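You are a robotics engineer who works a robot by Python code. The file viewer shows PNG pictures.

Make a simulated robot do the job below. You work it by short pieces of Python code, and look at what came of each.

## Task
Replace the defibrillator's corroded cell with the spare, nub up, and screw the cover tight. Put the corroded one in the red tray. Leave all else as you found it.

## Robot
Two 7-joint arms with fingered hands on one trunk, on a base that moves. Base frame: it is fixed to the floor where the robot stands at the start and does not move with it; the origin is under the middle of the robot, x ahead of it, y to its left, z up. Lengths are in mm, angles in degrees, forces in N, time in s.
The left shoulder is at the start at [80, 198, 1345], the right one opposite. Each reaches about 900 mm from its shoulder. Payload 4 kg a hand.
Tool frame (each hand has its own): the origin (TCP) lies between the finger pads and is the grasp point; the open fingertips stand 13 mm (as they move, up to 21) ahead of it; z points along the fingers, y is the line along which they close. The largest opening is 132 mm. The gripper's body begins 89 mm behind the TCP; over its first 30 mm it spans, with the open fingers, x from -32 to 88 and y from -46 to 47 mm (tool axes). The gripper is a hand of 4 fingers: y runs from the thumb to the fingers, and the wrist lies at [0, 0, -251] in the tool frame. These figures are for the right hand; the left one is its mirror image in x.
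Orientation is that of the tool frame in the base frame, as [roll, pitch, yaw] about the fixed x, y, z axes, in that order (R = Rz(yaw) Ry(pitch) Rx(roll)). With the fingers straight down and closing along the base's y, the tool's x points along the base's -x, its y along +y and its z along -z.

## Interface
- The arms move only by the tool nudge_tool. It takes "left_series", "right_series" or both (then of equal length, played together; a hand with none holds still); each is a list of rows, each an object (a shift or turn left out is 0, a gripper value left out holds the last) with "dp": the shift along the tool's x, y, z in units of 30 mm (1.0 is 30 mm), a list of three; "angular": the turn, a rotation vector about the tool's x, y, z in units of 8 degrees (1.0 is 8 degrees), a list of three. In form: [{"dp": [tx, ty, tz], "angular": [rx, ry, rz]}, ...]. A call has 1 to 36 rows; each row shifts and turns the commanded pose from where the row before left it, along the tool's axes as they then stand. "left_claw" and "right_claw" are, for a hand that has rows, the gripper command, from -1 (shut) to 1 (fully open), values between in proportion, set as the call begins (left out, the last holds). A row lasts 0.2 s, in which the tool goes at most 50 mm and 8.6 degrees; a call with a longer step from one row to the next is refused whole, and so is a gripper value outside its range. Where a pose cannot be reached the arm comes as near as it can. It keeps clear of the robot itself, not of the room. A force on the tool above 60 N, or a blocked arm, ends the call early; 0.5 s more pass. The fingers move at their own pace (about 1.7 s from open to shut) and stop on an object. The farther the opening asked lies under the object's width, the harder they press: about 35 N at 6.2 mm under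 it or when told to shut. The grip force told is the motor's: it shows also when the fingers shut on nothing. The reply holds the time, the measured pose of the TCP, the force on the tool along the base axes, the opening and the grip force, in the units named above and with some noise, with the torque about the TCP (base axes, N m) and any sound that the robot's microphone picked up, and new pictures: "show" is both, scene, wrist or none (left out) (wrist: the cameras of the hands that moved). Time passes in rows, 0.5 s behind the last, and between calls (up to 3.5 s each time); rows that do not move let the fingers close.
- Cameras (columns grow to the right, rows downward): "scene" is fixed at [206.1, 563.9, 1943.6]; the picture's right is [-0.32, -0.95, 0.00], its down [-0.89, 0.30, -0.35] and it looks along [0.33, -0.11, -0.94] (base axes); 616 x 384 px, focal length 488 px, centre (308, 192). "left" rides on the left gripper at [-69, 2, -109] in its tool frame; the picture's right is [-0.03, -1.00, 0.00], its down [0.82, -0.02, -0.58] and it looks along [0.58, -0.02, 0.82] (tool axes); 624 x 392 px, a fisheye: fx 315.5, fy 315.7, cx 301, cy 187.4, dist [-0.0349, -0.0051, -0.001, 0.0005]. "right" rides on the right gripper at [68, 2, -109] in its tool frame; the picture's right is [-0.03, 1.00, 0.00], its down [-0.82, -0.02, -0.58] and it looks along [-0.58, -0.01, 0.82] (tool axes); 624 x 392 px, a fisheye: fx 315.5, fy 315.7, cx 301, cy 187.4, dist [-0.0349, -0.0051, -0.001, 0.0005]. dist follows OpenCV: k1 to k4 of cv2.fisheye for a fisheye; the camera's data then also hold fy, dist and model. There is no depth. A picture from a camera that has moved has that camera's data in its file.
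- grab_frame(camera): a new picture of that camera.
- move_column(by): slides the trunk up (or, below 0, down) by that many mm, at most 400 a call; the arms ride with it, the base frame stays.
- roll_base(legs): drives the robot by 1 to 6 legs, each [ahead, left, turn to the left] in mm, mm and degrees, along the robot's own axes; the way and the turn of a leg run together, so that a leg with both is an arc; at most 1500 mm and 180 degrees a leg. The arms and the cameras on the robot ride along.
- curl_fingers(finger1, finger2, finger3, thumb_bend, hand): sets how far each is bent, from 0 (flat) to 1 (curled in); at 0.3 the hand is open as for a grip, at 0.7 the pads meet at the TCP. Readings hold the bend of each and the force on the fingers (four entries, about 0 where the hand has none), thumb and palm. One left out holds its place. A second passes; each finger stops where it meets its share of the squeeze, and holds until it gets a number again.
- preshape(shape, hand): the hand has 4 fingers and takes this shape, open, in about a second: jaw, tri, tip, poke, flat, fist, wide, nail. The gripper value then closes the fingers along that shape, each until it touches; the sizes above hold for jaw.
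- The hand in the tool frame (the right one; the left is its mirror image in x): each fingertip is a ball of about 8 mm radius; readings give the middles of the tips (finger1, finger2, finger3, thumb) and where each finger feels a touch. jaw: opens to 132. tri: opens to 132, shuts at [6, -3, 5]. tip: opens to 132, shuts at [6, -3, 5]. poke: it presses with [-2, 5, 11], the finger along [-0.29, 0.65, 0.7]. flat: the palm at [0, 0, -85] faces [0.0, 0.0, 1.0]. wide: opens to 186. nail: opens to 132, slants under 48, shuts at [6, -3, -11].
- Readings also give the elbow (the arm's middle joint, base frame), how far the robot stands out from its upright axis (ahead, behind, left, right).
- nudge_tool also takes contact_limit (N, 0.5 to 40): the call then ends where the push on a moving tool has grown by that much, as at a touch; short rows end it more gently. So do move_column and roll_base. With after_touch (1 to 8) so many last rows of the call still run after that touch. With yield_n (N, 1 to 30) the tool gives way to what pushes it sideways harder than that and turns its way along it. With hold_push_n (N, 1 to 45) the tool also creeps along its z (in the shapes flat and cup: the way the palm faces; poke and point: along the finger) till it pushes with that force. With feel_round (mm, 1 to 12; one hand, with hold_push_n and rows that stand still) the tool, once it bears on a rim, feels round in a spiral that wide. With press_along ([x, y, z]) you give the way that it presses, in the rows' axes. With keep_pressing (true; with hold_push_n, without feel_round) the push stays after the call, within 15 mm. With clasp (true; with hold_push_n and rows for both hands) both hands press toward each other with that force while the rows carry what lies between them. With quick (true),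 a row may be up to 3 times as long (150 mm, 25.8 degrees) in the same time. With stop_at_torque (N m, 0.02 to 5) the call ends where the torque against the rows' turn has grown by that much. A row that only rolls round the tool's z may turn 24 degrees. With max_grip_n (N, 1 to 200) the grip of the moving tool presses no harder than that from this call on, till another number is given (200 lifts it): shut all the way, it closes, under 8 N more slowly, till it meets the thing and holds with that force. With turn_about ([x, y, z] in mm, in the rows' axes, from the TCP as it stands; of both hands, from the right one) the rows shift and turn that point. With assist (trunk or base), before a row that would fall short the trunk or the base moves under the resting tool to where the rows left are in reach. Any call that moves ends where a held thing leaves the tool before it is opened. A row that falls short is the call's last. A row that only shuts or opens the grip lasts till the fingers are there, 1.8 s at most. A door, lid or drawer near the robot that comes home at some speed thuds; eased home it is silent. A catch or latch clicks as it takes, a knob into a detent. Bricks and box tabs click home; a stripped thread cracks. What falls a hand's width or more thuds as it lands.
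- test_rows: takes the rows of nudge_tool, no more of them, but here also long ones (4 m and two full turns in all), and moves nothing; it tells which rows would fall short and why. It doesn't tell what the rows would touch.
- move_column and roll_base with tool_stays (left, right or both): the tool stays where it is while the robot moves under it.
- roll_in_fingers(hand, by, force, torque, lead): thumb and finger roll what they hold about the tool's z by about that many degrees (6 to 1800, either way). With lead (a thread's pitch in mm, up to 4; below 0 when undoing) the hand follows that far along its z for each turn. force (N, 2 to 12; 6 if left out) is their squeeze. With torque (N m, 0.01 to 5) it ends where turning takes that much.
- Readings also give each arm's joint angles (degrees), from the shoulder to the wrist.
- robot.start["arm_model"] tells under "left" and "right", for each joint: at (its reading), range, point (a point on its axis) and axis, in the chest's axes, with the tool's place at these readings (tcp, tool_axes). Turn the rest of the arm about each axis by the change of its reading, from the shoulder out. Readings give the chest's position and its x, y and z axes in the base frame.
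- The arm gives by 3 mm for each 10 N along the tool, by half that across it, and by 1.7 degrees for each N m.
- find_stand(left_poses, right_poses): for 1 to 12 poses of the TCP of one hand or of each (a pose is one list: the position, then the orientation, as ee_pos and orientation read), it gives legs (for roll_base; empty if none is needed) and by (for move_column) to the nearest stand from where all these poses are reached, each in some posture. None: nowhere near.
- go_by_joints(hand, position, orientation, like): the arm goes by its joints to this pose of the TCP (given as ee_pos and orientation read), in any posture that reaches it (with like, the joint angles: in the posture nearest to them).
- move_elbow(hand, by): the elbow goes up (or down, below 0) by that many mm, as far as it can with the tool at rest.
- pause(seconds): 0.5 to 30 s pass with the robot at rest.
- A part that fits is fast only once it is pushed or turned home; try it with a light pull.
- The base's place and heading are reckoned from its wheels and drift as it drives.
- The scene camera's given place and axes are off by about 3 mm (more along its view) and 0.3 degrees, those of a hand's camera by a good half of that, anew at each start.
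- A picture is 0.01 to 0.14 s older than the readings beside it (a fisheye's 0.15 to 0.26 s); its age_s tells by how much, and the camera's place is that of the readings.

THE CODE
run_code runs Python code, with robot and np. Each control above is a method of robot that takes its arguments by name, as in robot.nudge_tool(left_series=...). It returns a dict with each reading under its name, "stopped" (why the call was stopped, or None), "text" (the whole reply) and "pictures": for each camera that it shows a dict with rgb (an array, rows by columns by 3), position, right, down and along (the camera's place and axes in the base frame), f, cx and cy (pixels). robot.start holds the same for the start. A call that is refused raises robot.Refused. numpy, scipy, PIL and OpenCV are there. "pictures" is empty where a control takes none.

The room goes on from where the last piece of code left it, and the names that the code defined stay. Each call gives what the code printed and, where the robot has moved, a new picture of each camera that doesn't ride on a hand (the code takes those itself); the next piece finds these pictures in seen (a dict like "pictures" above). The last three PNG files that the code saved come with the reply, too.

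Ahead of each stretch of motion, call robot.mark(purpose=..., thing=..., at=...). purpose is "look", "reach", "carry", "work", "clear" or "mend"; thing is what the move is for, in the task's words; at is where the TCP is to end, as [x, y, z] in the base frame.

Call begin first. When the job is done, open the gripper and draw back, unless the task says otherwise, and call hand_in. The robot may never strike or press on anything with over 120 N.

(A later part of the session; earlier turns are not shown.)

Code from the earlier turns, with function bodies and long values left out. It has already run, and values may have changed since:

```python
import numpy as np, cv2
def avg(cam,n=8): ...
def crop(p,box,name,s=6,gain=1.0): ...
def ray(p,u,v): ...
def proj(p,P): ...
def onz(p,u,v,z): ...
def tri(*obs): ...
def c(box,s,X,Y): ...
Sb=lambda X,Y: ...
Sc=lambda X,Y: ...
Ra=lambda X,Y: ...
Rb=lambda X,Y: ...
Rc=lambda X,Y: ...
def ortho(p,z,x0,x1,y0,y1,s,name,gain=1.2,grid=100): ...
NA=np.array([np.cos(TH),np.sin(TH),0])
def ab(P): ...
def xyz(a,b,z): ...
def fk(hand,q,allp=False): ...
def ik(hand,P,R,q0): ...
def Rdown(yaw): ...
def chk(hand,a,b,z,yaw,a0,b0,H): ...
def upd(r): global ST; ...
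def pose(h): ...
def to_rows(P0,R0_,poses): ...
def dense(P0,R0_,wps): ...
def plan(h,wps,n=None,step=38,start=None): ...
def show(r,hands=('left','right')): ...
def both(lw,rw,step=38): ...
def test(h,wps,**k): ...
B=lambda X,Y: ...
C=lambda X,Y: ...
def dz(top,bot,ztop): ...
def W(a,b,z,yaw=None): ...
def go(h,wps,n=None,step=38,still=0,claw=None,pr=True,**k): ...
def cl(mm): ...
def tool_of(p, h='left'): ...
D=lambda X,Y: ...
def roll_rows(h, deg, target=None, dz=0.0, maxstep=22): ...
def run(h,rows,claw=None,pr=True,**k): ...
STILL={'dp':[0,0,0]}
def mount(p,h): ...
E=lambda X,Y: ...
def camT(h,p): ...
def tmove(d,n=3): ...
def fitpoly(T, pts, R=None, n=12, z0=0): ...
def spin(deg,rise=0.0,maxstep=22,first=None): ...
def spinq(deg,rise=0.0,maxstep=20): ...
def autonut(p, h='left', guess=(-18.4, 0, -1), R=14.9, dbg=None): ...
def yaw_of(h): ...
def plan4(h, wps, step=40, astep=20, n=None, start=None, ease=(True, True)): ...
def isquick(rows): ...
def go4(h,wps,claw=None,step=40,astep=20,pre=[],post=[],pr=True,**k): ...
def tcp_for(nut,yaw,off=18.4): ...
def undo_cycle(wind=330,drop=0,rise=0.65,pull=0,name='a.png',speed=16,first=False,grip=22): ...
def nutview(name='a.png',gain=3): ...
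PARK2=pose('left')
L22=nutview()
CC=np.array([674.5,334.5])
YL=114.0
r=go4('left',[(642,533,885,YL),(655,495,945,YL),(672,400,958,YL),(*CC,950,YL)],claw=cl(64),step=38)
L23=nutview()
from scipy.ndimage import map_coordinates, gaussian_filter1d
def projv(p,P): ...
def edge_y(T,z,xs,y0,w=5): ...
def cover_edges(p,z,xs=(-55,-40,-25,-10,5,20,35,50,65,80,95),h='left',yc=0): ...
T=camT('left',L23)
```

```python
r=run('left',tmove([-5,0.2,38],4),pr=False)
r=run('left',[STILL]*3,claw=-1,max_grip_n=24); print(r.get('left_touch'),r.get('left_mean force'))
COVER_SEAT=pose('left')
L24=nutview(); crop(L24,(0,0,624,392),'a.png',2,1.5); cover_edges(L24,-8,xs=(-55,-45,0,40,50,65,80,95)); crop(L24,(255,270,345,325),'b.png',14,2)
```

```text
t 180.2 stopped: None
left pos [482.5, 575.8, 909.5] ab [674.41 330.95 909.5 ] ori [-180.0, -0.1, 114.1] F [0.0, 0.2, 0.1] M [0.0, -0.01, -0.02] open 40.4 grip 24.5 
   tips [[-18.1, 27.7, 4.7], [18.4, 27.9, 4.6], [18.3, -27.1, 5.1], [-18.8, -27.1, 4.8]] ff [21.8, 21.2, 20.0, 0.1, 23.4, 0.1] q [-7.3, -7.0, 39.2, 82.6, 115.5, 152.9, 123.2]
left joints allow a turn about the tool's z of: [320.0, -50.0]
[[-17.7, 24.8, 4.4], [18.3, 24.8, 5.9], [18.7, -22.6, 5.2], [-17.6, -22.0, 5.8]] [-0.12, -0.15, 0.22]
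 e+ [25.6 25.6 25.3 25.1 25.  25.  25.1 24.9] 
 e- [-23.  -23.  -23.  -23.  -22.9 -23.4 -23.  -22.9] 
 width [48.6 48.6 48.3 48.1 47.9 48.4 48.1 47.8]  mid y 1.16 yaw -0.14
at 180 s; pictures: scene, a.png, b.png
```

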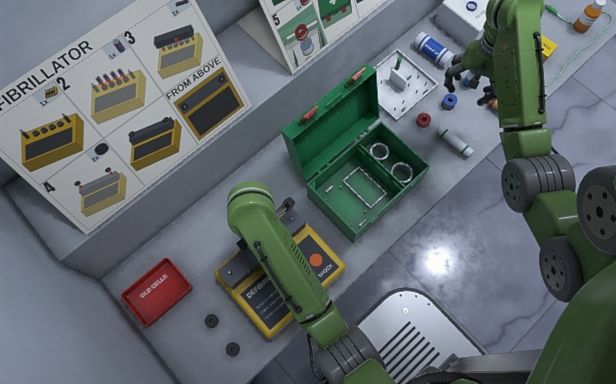

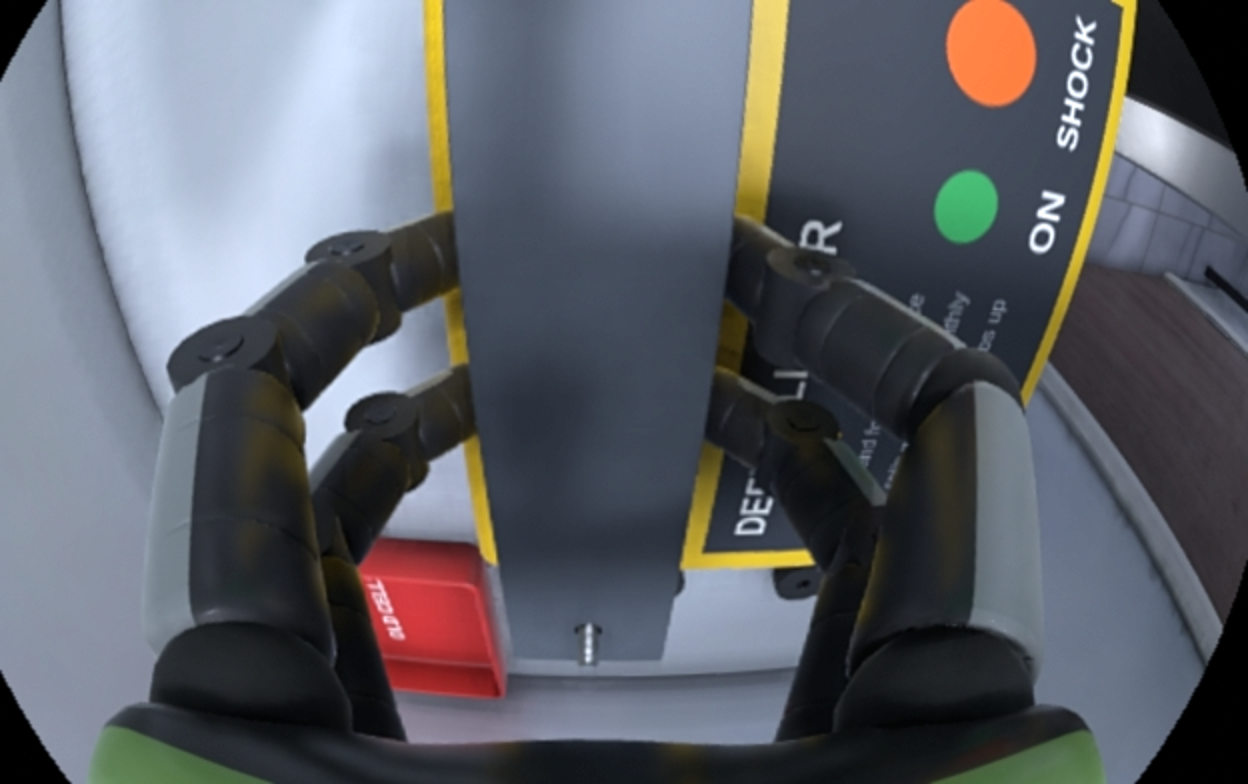

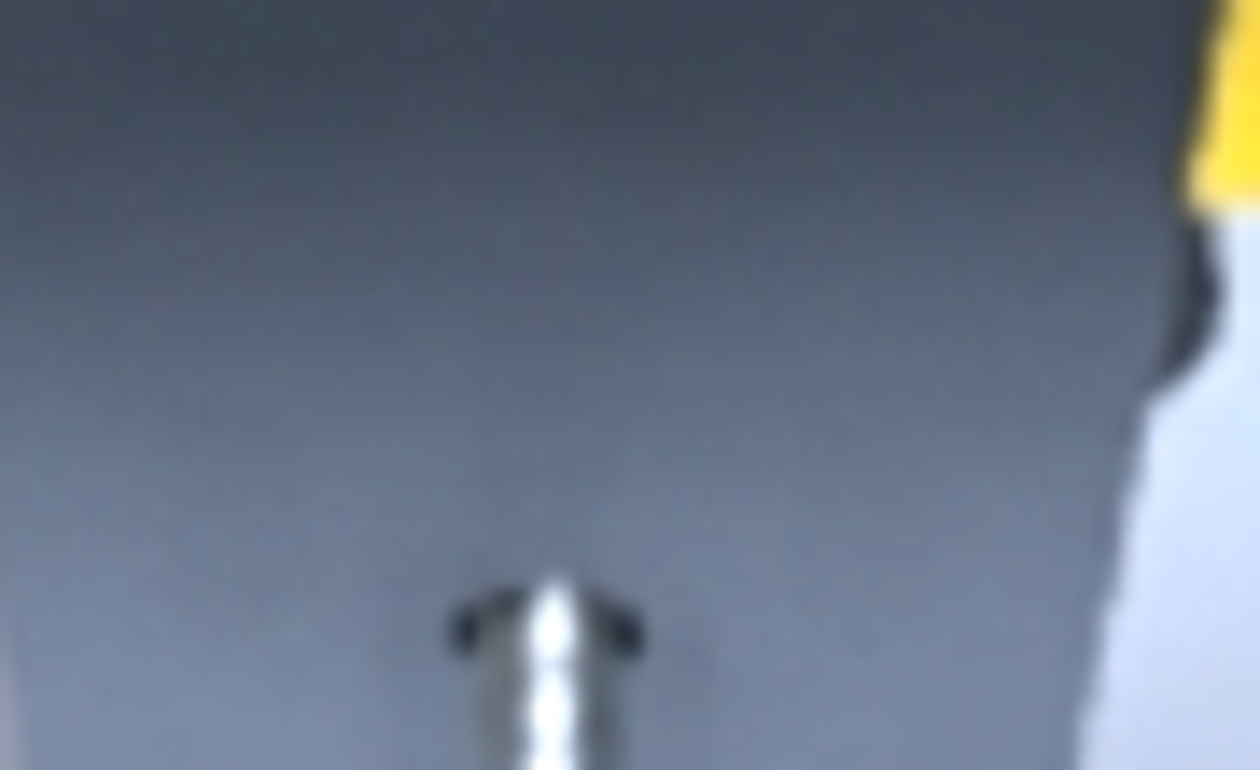

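```python
robot.mark(purpose='carry',thing="cover",at=list(xyz(790,331,848)))
r=run('left',[{'dp':[0,0,-x/30]} for x in(2,4,5,5)],contact_limit=8)
L25=nutview(); COVER16=pose('left'); crop(L25,(0,0,624,392),'a.png',2,1.5)
if not r['stopped']:
    r=run('left',[{'dp':[0,0,-x/30]} for x in(6,12,14,12,6)]+[STILL]*2); print(r.get('left_mean force'))
    L26=nutview(); COVER66=pose('left'); crop(L26,(0,0,624,392),'b.png',2,1.5)
```

```text
t 181.5 stopped: None
left pos [484.2, 575.9, 925.5] ab [676.   330.35 925.5 ] ori [-179.9, -0.1, 114.1] F [0.5, -0.6, -0.9] M [0.01, -0.02, -0.01] open 40.4 grip 23.7 
   tips [[-18.1, 27.7, 4.7], [18.4, 27.9, 4.6], [18.3, -27.1, 5.1], [-18.8, -27.1, 4.8]] ff [22.2, 21.1, 20.1, 0.0, 23.4, 0.0] q [-7.4, -9.6, 46.9, 78.3, 113.2, 155.6, 121.0]
left joints allow a turn about the tool's z of: [310.0, -50.0]
t 183.0 stopped: None
left pos [485.0, 574.9, 975.4] ab [676.33 329.11 975.4 ] ori [-180.0, -0.1, 114.1] F [0.3, -0.5, -1.0] M [-0.02, -0.01, 0.01] open 40.4 grip 23.3 
   tips [[-18.1, 27.7, 4.7], [18.4, 27.9, 4.6], [18.3, -27.1, 5.1], [-18.8, -27.1, 4.8]] ff [22.2, 21.3, 20.1, 0.0, 23.3, 0.0] q [-7.5, -15.1, 65.5, 68.0, 104.5, 165.0, 112.5]
left joints allow a turn about the tool's z of: [300.0, -50.0]
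[0.41, -0.14, -0.68]
at 183 s; pictures: scene, a.png, b.png
```

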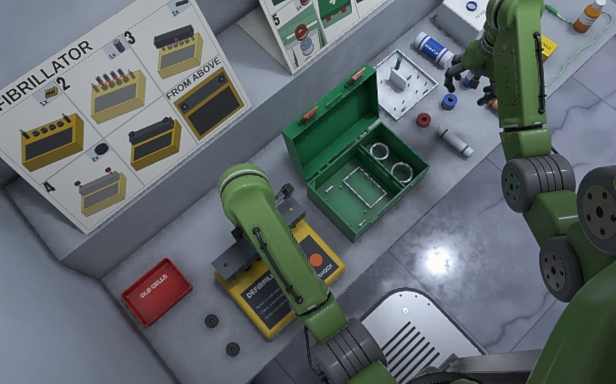

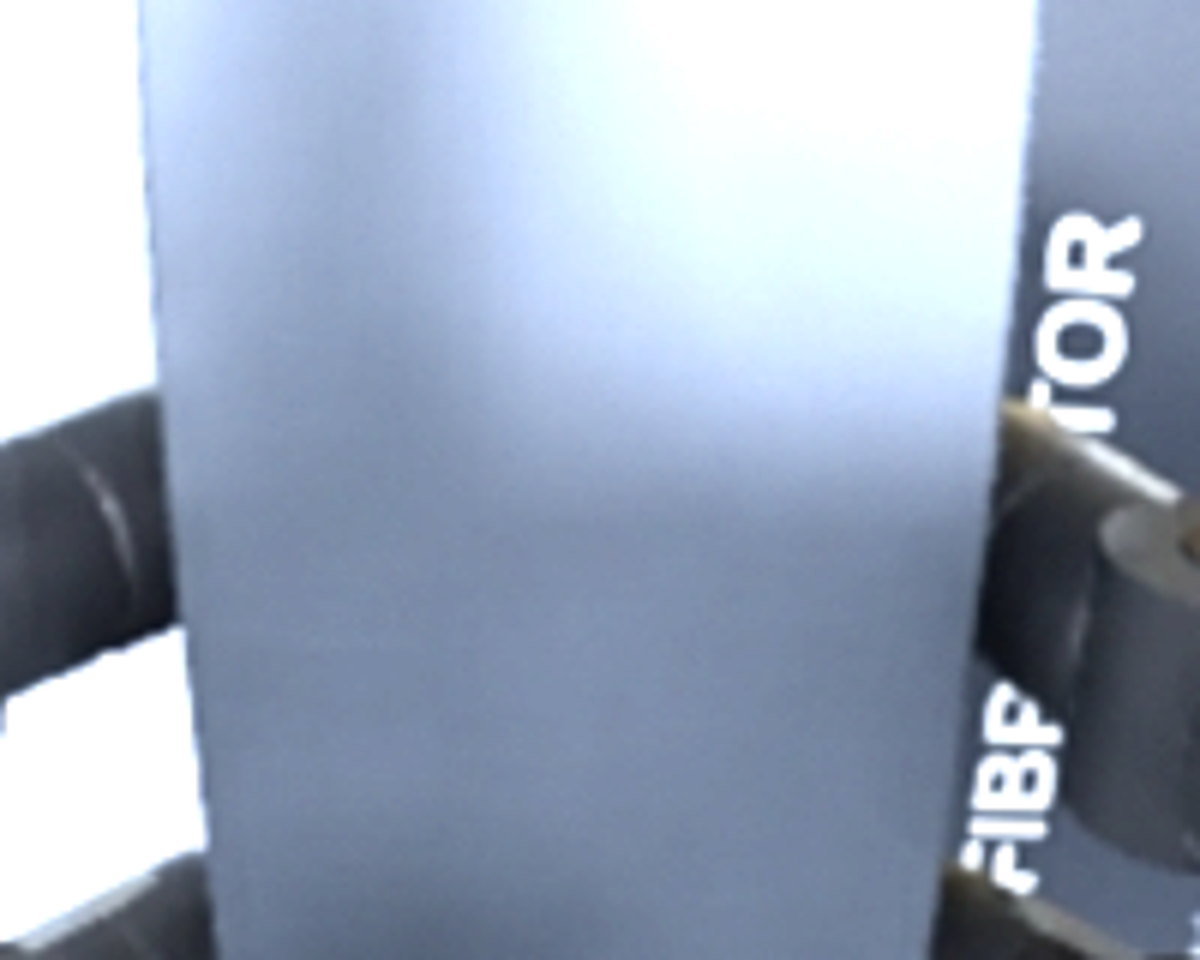

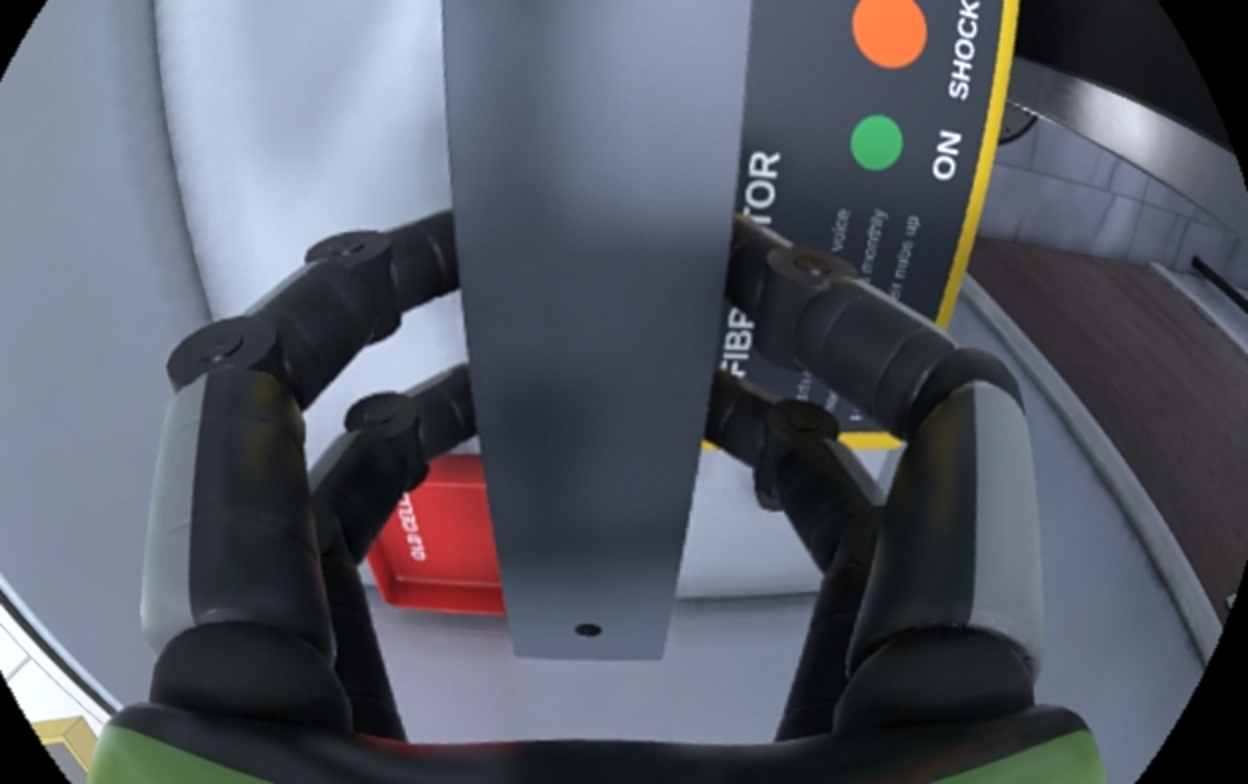

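```python
r=go4('left',[(730,331,972,YL),(786,331,930,YL),(792,331,862,YL)],step=32)
L27=nutview(); crop(L27,(0,0,624,392),'b.png',2,1.5)
r=run('left',[{'dp':[0,0,3/30]}]*3+[{'dp':[0,0,2/30]}]*5,contact_limit=4)
L28=nutview(); crop(L28,(0,0,624,392),'a.png',2,1.5)
```

```text
t 185.2 stopped: None
left pos [588.7, 624.1, 861.1] ab [791.07 332.08 861.1 ] ori [-179.7, -0.1, 114.2] F [0.3, -0.8, -0.1] M [0.0, 0.0, -0.02] open 40.4 grip 23.7 
   tips [[-18.1, 27.7, 4.7], [18.4, 27.9, 4.6], [18.3, -27.1, 5.1], [-18.8, -27.1, 4.8]] ff [22.2, 21.1, 20.1, 0.1, 23.1, 0.1] q [-5.5, 21.9, 19.4, 58.2, 136.9, 123.5, 142.9]
left joints allow a turn about the tool's z of: [320.0, -30.0]
t 187.4 stopped: stopped in row 8 (left hand): the force on the tool changed by as much as was asked; the commanded pose now lies on the row's line, as far along as the tool got
left pos [588.8, 624.5, 848.1] ab [791.32 332.4  848.1 ] ori [-180.0, -0.2, 114.1] F [-0.6, -0.9, -1.3] M [-0.02, -0.02, 0.01] open 40.5 grip 24.1 
   tips [[-18.1, 27.7, 4.7], [18.4, 27.9, 4.6], [18.3, -27.1, 5.1], [-18.8, -27.1, 4.8]] ff [22.2, 22.9, 21.5, 0.1, 23.5, 0.0] q [-5.4, 22.6, 17.3, 57.4, 138.9, 120.0, 144.9]
left joints allow a turn about the tool's z of: [320.0, -20.0] | stopped in row 8 (left hand): the force on the tool changed by as much as was asked; the commanded pose now lies on the row's line, as far along as the tool got
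at 187 s; pictures: scene, b.png, a.png
```

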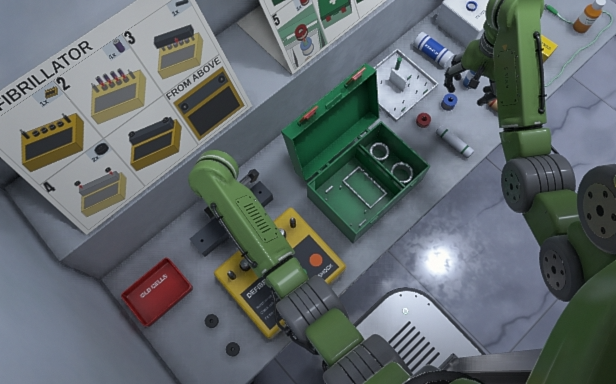

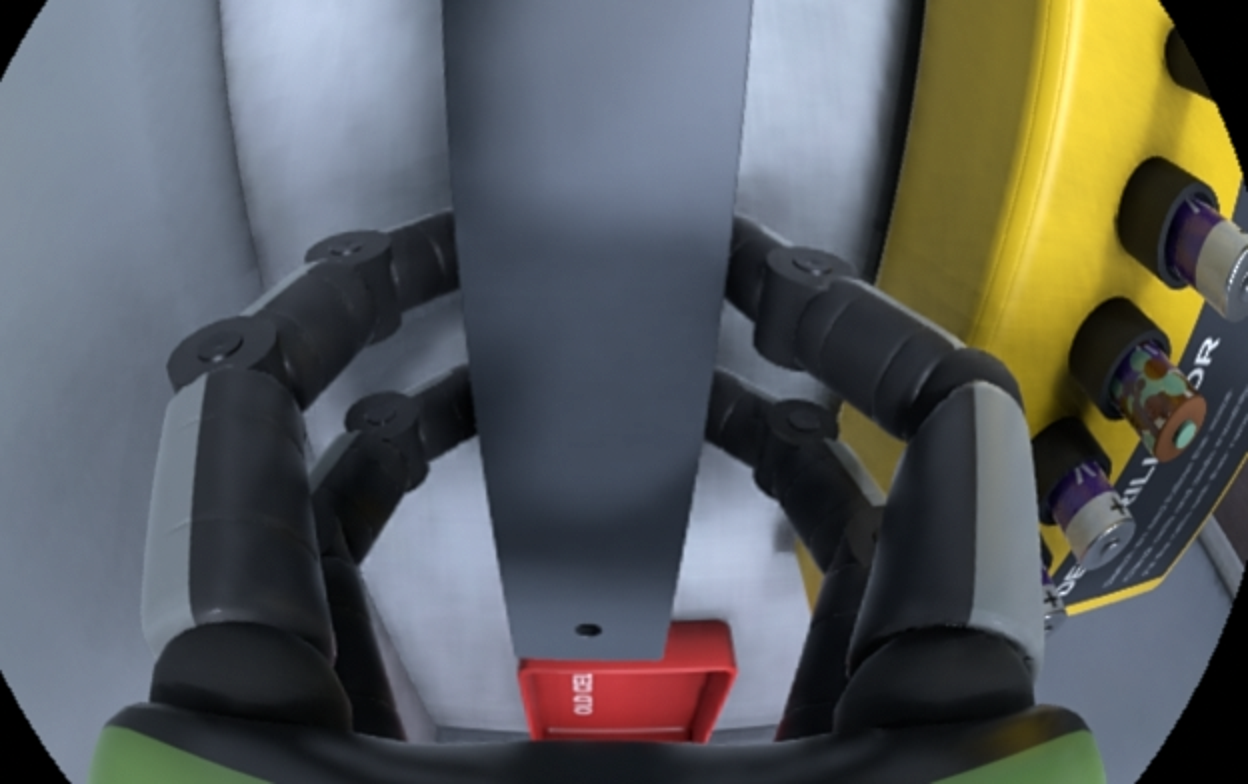

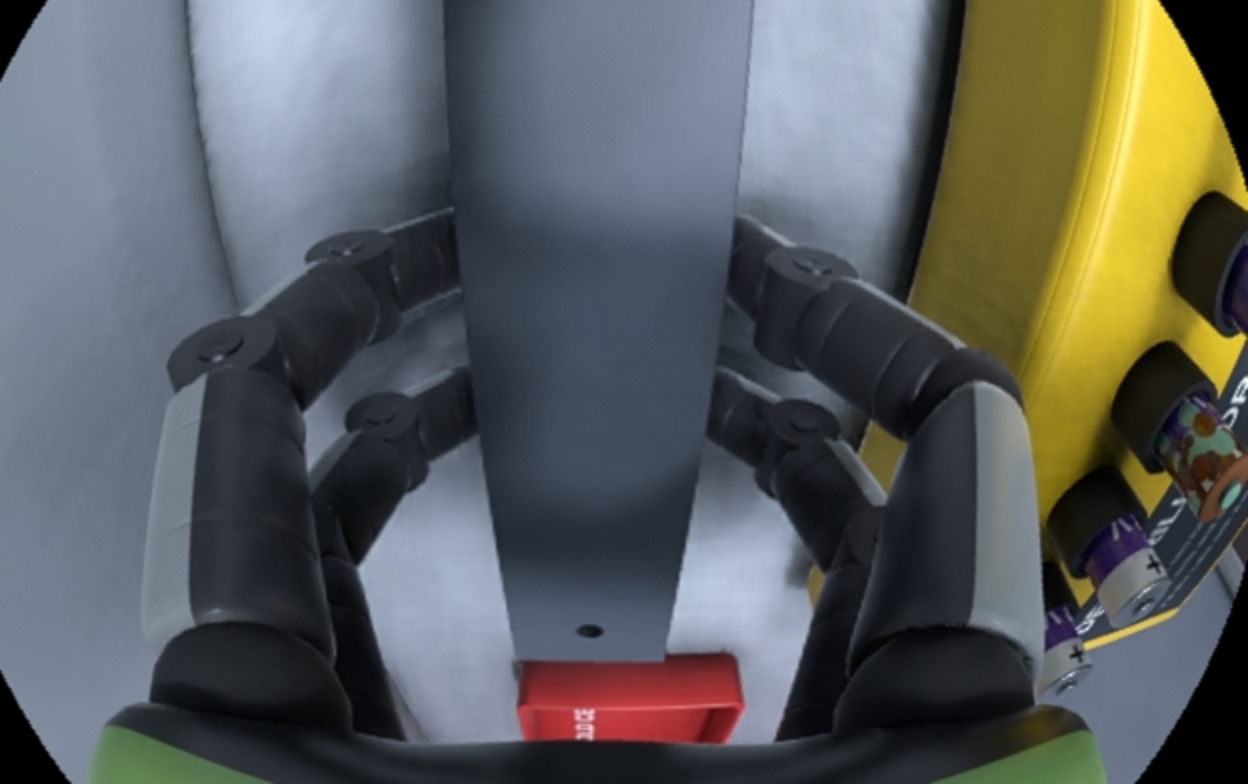

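```python
for n,uv in dict(corr=(1186,435),c3=(1110,543)).items():
    o,d=ray(L27,uv[0]/2,uv[1]/2); t=(674.5-ab(o)[0])/(d@NA); print(n,ab(o+t*d))
robot.mark(purpose='clear',thing="cover",at=list(xyz(791,332,900)))
r=run('left',[STILL],claw=cl(62),pr=False); COVER_PARK=pose('left'); print(ab(COVER_PARK[0]))
L29=nutview(); cover_edges(L29,-12,xs=(-55,-45,0,40,50,65,80,95))
robot.mark(purpose='reach',thing="corroded cell",at=list(xyz(674.5,336,912)))
r=go4('left',[(790,332,900,YL),(745,334,950,YL),(674.5,336,950,YL)],step=36)
L30=nutview(); crop(L30,(0,0,624,392),'b.png',2,1.5)
```

```text
corr [674.5  316.74 912.97]
c3 [674.5  350.22 911.23]
[791.18 332.58 847.6 ]
 e+ [25.  25.  24.7 24.5 24.4 24.3 24.5 24.3] 
 e- [-21.9 -21.9 -21.9 -22.  -21.9 -22.  -22.  -22.3] 
 width [46.9 46.9 46.6 46.5 46.3 46.3 46.5 46.6]  mid y 1.39 yaw -0.19
t 190.8 stopped: None
left pos [480.8, 579.9, 952.1] ab [674.51 335.38 952.1 ] ori [-180.0, 0.2, 114.0] F [-0.8, -0.3, -0.1] M [-0.04, 0.03, 0.0] open 61.6 grip 0.0 
   tips [[-17.8, 38.1, 5.8], [17.6, 38.6, 4.9], [17.9, -38.3, 5.0], [-18.5, -38.8, 5.2]] ff [0.0, 0.0, 0.0, 0.1, 0.0, 0.1] q [-6.4, -13.1, 57.1, 74.1, 106.3, 163.6, 112.9]
left joints allow a turn about the tool's z of: [310.0, -60.0]
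at 191 s; pictures: scene, a.png, b.png
```

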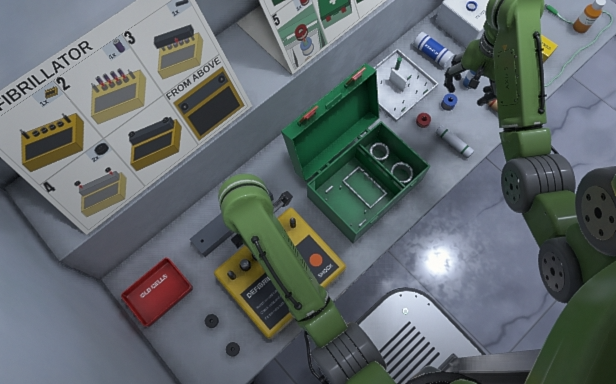

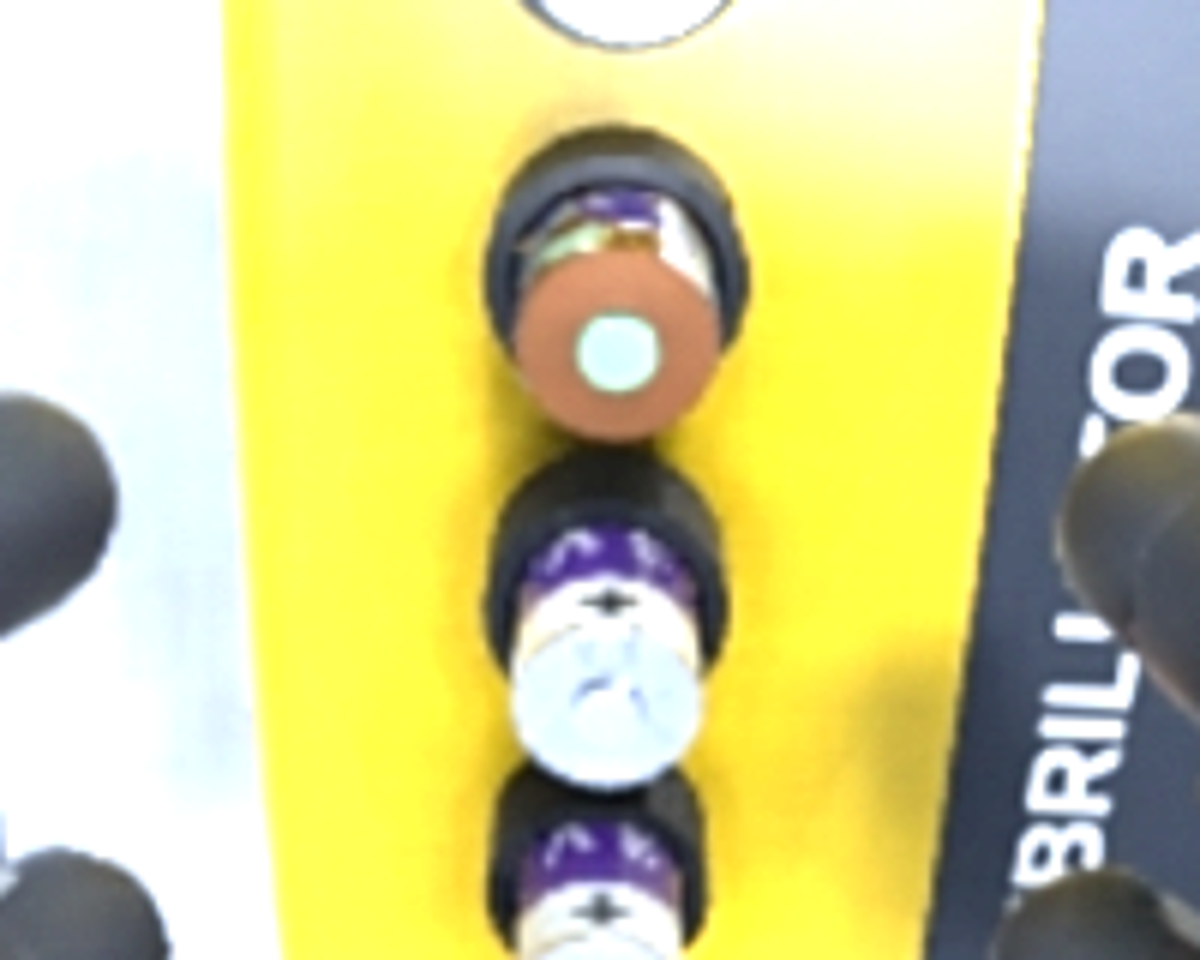

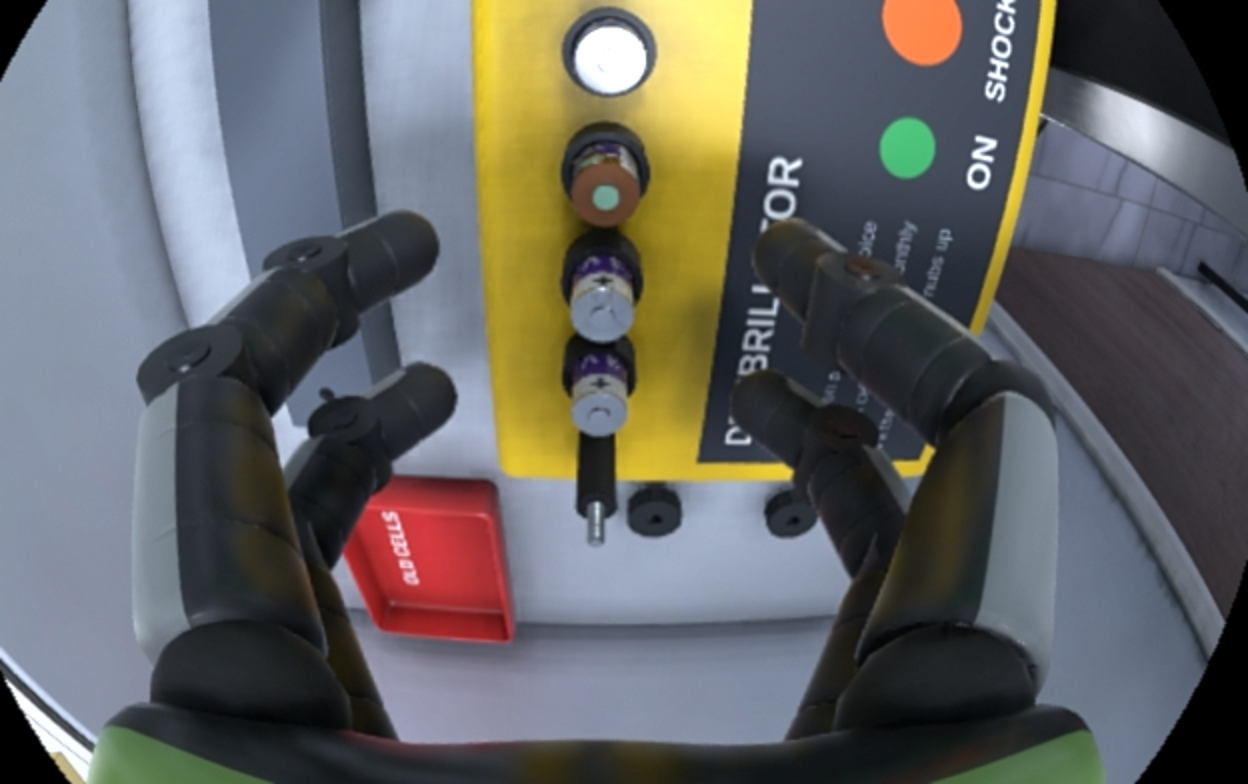

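```python
G=lambda X,Y:(L30,*c((200,40),6,X,Y))
P,e=tri((L27,1186/2,435/2),G(619,352)); print('nub',ab(P),e)
P3,e=tri((L27,1110/2,543/2),G(606,705)); print('nub3',ab(P3),e)
T=camT('left',L30)
for z in(34,36,38,40):
    g=lambda X,Y:onz(T,*G(X,Y)[1:],z)
    print(z,'top centre',(g(516,345)+g(723,345))/2,'dia',np.linalg.norm(g(516,345)-g(723,345)),'c3',(g(510,700)+g(703,700))/2,'c1',onz(T,609/2,58/2,z),'c4',onz(T,599/2,412/2,z))
for z in(54,57,60):
    g=lambda X,Y:onz(T,*G(X,Y)[1:],z)
    print(z,'sock',(g(486,285)+g(750,285))/2,np.linalg.norm(g(486,285)-g(750,285)),'front rim',g(617,157),'inner',g(617,183))
for z in(66,69,72): print(z,'base front',onz(T,*G(615,123)[1:],z))
crop(L27,(520,130,624,260),'a.png',8,1.6)
```

```text
nub [672.36 318.18 912.  ] [0.4, 0.4]
nub3 [672.32 352.65 910.3 ] [0.8, 0.8]
34 top centre [-20.2   -1.48  34.  ] dia 16.367601260520757 c3 [12.39 -1.22 34.  ] c1 [-53.46  -1.18  34.  ] c4 [45.2  -1.07 34.  ]
36 top centre [-19.52  -1.51  36.  ] dia 16.5965187606679 c3 [13.52 -1.24 36.  ] c1 [-53.24  -1.21  36.  ] c4 [46.8  -1.09 36.  ]
38 top centre [-18.84  -1.54  38.  ] dia 16.825436260815042 c3 [14.66 -1.27 38.  ] c1 [-53.02  -1.24  38.  ] c4 [48.4  -1.12 38.  ]
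40 top centre [-18.15  -1.57  40.  ] dia 17.05435376096219 c3 [15.8 -1.3 40. ] c1 [-52.81  -1.26  40.  ] c4 [49.99 -1.14 40.  ]
54 sock [-19.18  -1.51  54.  ] 23.50248785002266 front rim [-31.05  -1.11  54.  ] inner [-28.65  -1.17  54.  ]
57 sock [-18.26  -1.55  57.  ] 23.93504897609669 front rim [-30.35  -1.15  57.  ] inner [-27.9   -1.21  57.  ]
60 sock [-17.34  -1.59  60.  ] 24.367610102170733 front rim [-29.65  -1.18  60.  ] inner [-27.16  -1.24  60.  ]
66 base front [-31.61  -0.98  66.  ]
69 base front [-30.97  -1.    69.  ]
72 base front [-30.32  -1.03  72.  ]
at 191 s; pictures: a.png
```

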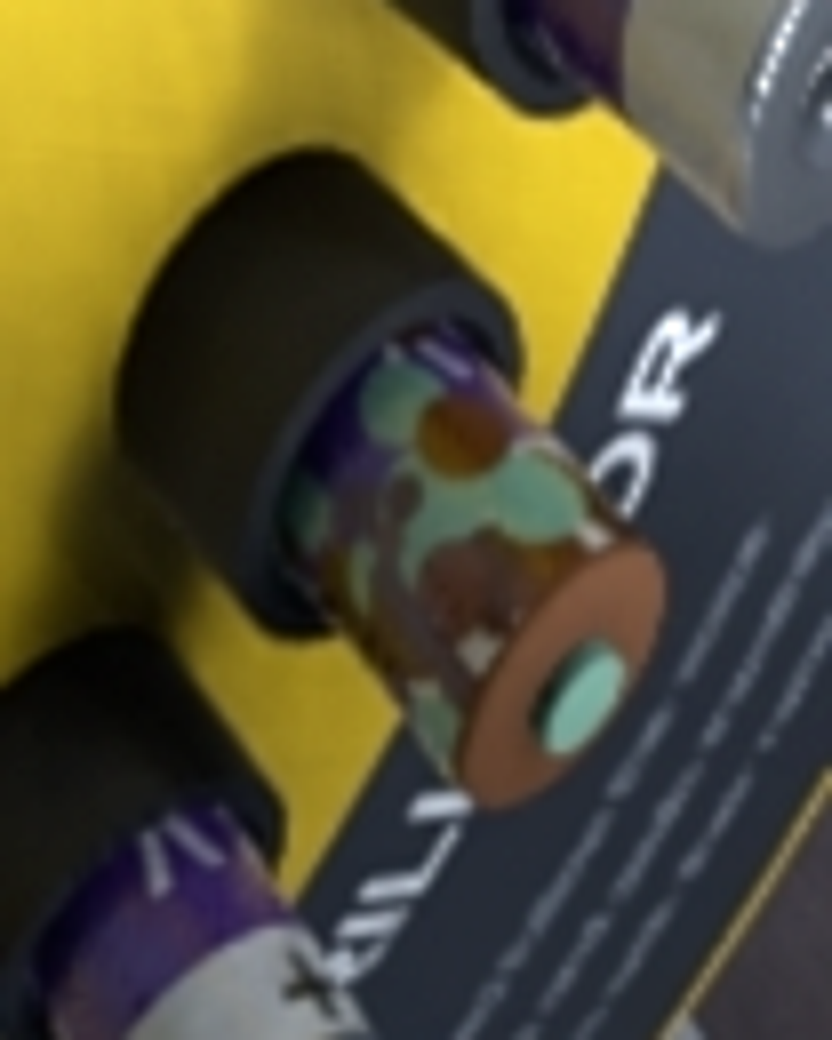

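```python
r=run('left',tmove([-0.2,-1.5,41],5),claw=cl(34),max_grip_n=20)
L31=nutview(gain=1.6); T=camT('left',L31)
```

```text
t 192.3 stopped: None
left pos [478.8, 578.4, 909.1] ab [672.08 334.82 909.1 ] ori [-179.8, 0.1, 114.2] F [0.6, -0.6, 0.3] M [0.02, 0.03, 0.0] open 33.9 grip 0.1 
   tips [[-17.8, 25.6, 4.9], [17.9, 23.1, 6.1], [17.6, -23.6, 5.3], [-17.6, -25.1, 4.5]] ff [0.0, 0.1, 0.1, 0.0, 0.0, 0.1] q [-6.3, -10.7, 46.1, 77.8, 119.0, 149.3, 125.5]
left joints allow a turn about the tool's z of: [320.0, -60.0]
at 192 s; pictures: scene, a.png
```

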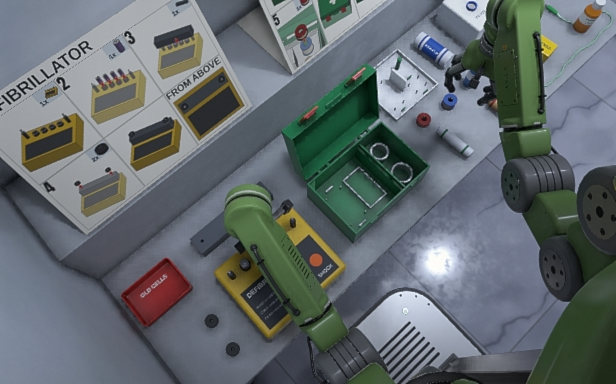

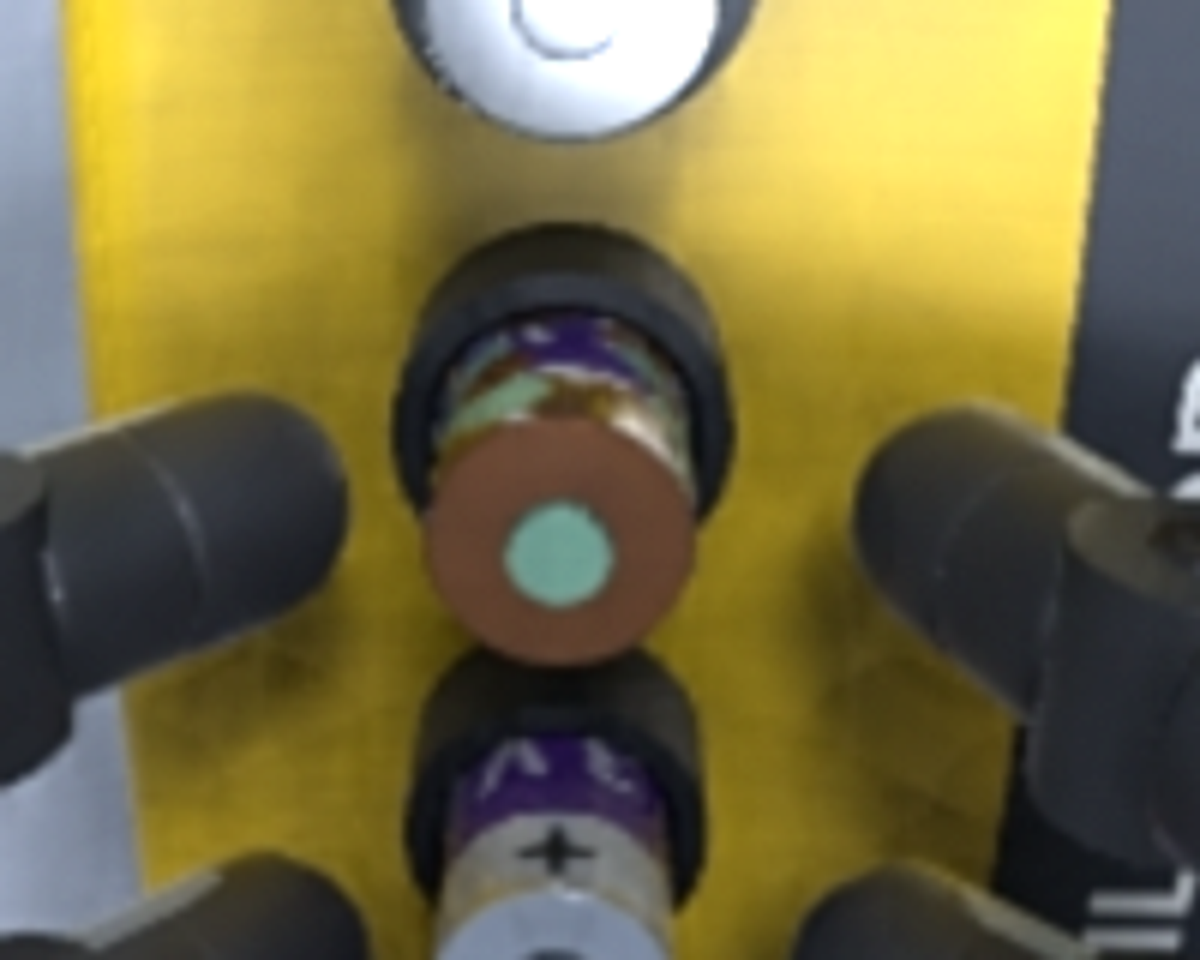

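```python
def circ(T,pts,R,box=(200,40),s=6):
    P=np.array([onz(T,*c(box,s,*q),0) for q in pts]); A=np.c_[2*P[:,:2],np.ones(len(P))]; k=np.linalg.lstsq(A,(P[:,:2]**2).sum(1),rcond=None)[0]
    cen=np.r_[k[:2],0]; rad=np.sqrt(k[2]+k[0]**2+k[1]**2); return T['position']+(cen-T['position'])*R/rad
x=circ(T,[(427,540),(696,540),(561,415),(561,668)],8.45); print(x)
print('pad mid',onz(T,*c((200,40),6,601,505),5))
r=run('left',tmove([np.clip(x[0]+18.0,-1.5,1.5),2.0,0],2),pr=False)
robot.mark(purpose='reach',thing="corroded cell",at=list(xyz(674,335,909)))
r=upd(robot.curl_fingers(finger1=0.78,thumb_bend=0.78,hand='left')); show(r,['left']); print(r.get('left_touch'),r['left_bend'],r['left_shape'])
L32=nutview(gain=1.6)
```

```text
[-19.73   2.31  -3.29]
pad mid [-18.86  -0.12   5.  ]
t 193.8 stopped: None
left pos [479.0, 578.5, 910.9] ab [672.3  334.83 910.9 ] ori [-179.7, 0.2, 114.1] F [-3.4, -0.9, 0.4] M [-0.03, 0.03, -0.06] open 12.0 grip 9.5 
   tips [[-18.3, 17.8, 2.7], [17.6, 24.5, 6.4], [17.6, -23.6, 5.3], [-17.6, -8.4, 3.8]] ff [7.7, 0.0, 0.0, 0.0, 11.4, 0.0] q [-6.5, -10.3, 46.0, 77.4, 118.9, 149.5, 125.5]
[[-17.7, 12.2, 2.8], None, None, [-16.4, -4.1, 3.4]] [0.65, 0.6, 0.6, 0.67] fingers
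at 194 s; pictures: scene, a.png
```

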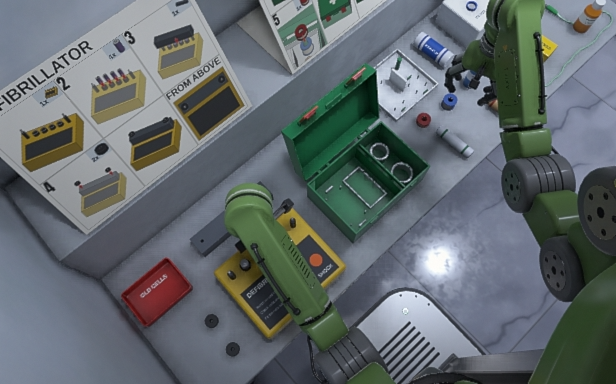

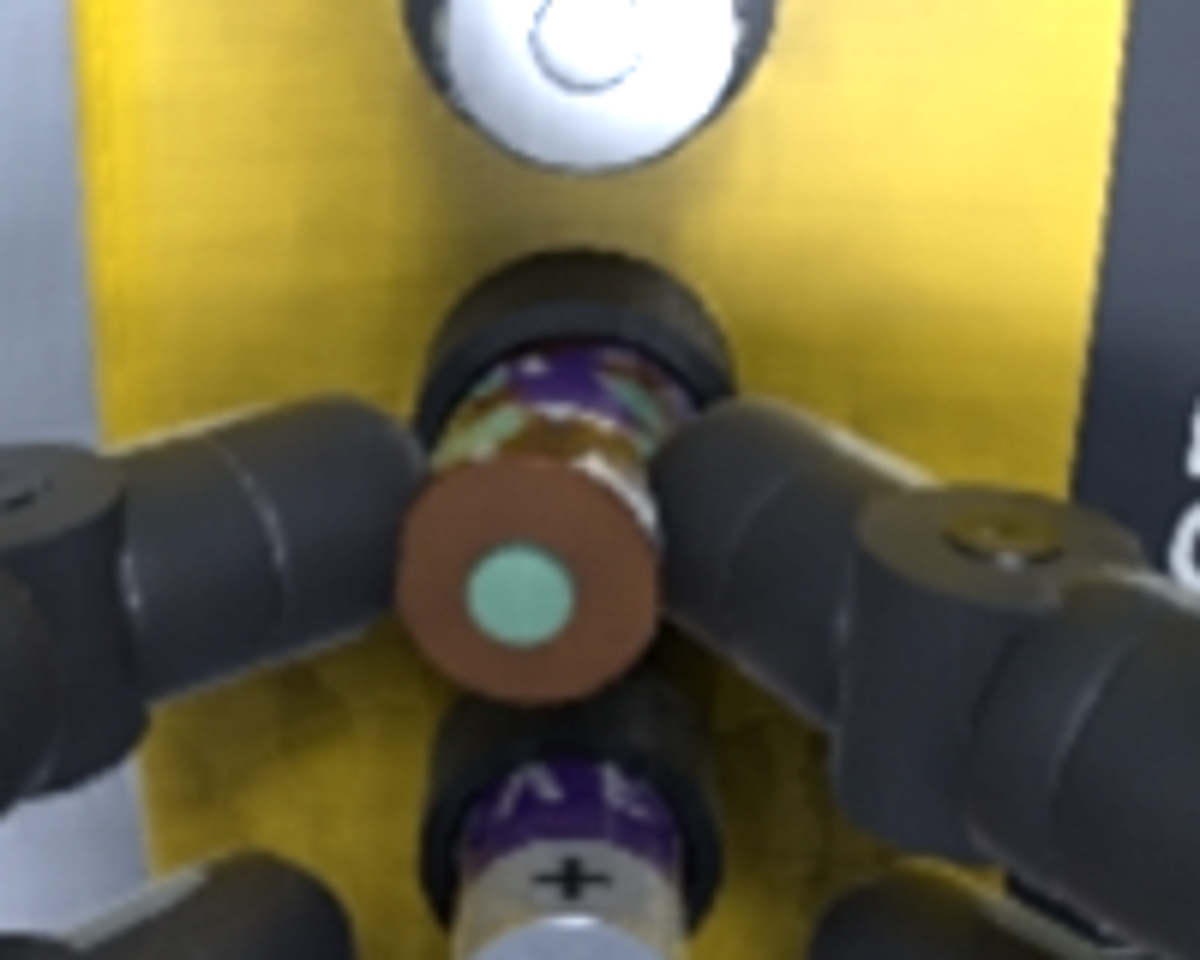

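```python
robot.mark(purpose='carry',thing="corroded cell",at=list(xyz(772,565,850)))
rows=[{'dp':[0,-2.6/30,-0.5/30]}]+[{'dp':[0,0,-x/30]} for x in(3,4,5,5,5)]
r=run('left',rows,contact_limit=9); print(r.get('left_touch'),r['left_bend'],r['left_shape'])
L33=nutview(gain=1.6); crop(L33,(0,0,624,392),'b.png',2,1.5)
```

```text
t 195.4 stopped: None
left pos [478.9, 578.8, 933.7] ab [672.33 335.15 933.7 ] ori [-179.9, 0.2, 114.2] F [-0.3, 0.1, -0.1] M [-0.01, 0.0, 0.0] open 11.9 grip 9.2 
   tips [[-17.7, 19.1, 3.9], [17.6, 24.5, 6.4], [17.6, -23.6, 5.3], [-18.1, -8.2, 3.0]] ff [9.2, 0.1, 0.1, 0.1, 9.0, 0.0] q [-6.5, -12.6, 52.7, 75.4, 114.1, 155.1, 120.7]
left joints allow a turn about the tool's z of: [310.0, -60.0]
[[-18.1, 13.0, 3.0], None, None, [-16.4, -2.9, 3.8]] [0.64, 0.6, 0.6, 0.68] fingers
at 195 s; pictures: scene, a.png, b.png
```

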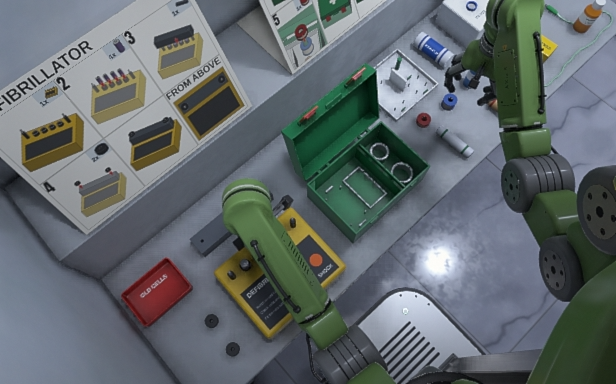

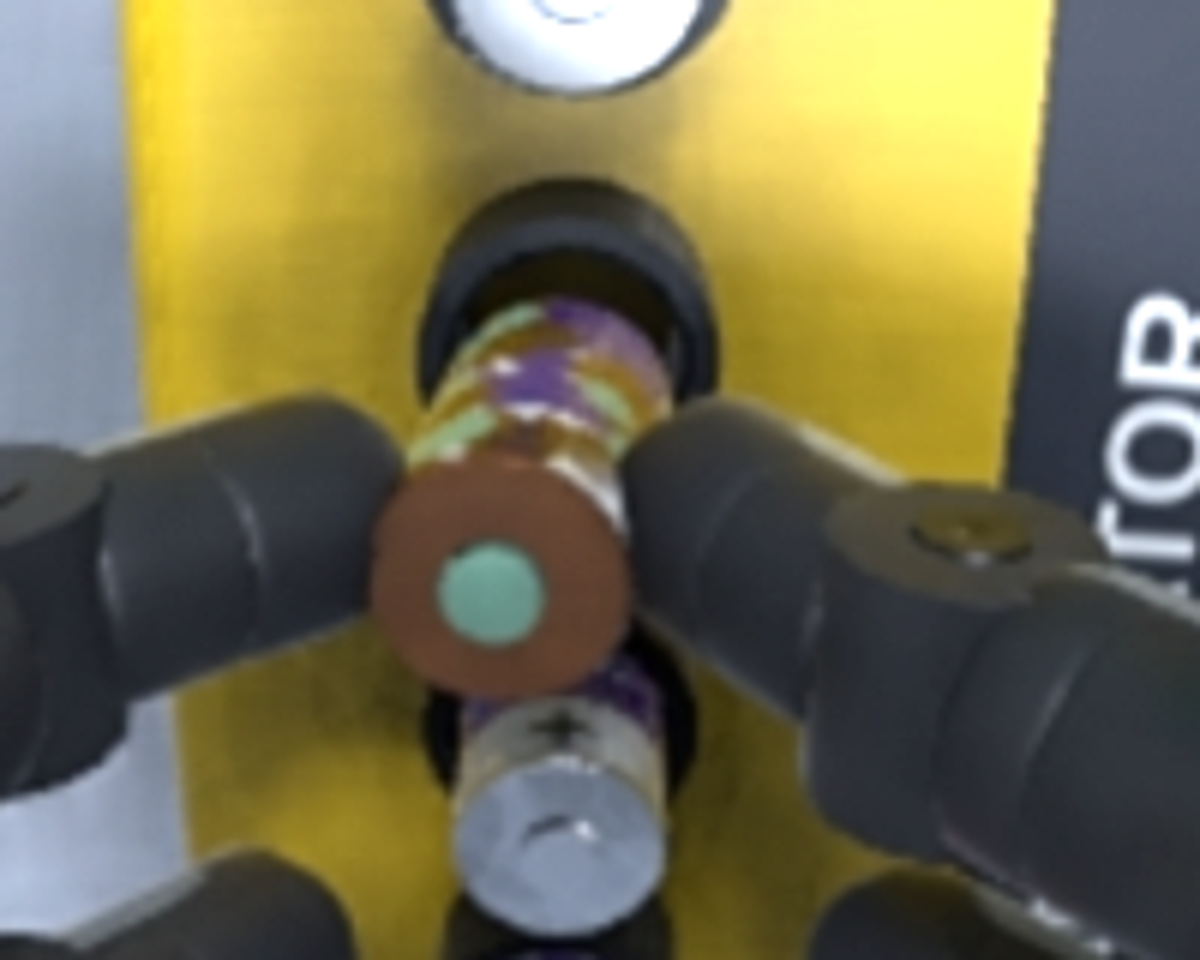

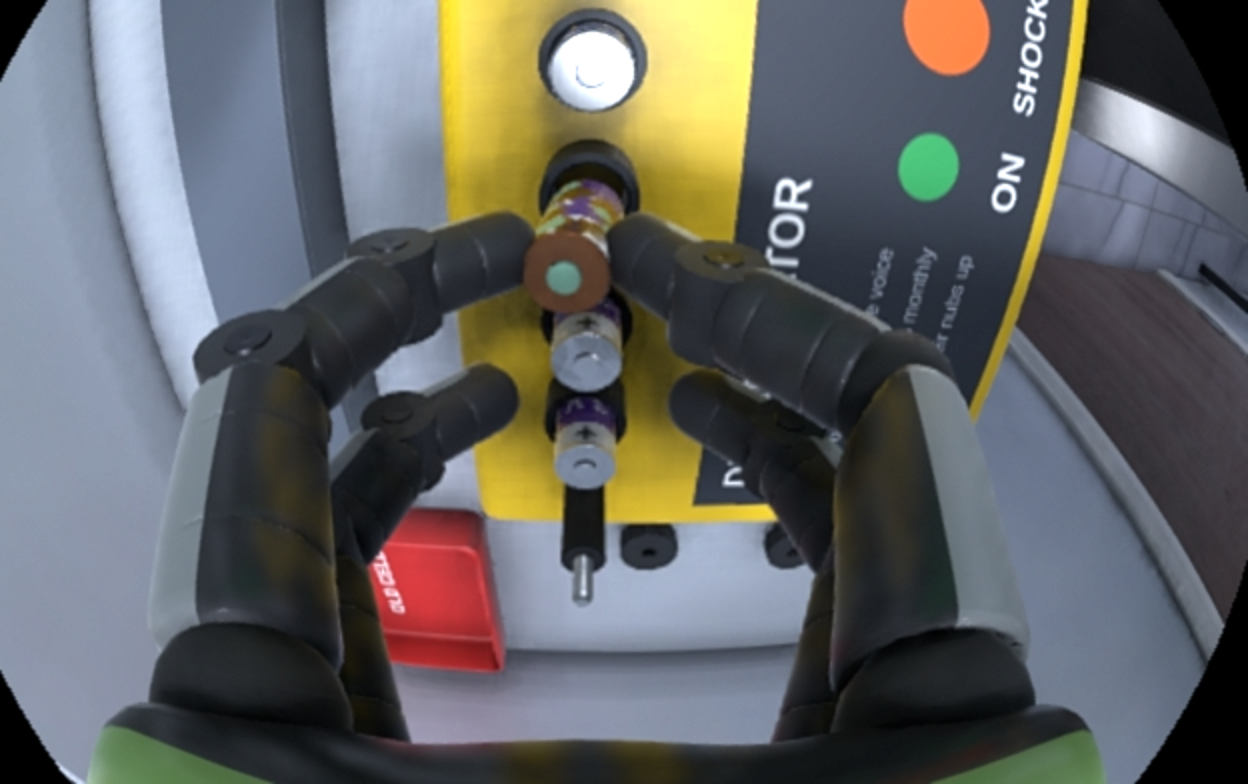

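```python
robot.mark(purpose='carry',thing="corroded cell",at=list(xyz(767.5,553,855)))
r=go4('left',[(682,345,968,YL),(735,450,972,YL),(765,545,930,YL),(767.5,553,872,YL)],step=34)
L34=nutview(gain=1.6); crop(L34,(0,0,624,392),'b.png',2,1.5)
S2=avg('scene',6); crop(S2,(200,190,360,350),'c.png',8,1.3)
```

```text
t 198.3 stopped: None
left pos [477.9, 818.4, 869.7] ab [768.49 554.61 869.7 ] ori [-179.7, -0.1, 113.5] F [-0.1, -0.9, 0.2] M [0.01, 0.01, -0.01] open 11.8 grip 8.8 
   tips [[-17.7, 19.1, 3.9], [17.6, 24.5, 6.4], [17.5, -24.7, 4.7], [-18.1, -8.2, 3.0]] ff [9.1, 0.0, 0.0, 0.0, 9.0, 0.1] q [19.8, 21.7, 23.1, 54.8, 136.8, 123.8, 116.9]
left joints allow a turn about the tool's z of: [300.0, -50.0]
at 198 s; pictures: scene, a.png, b.png, c.png
```

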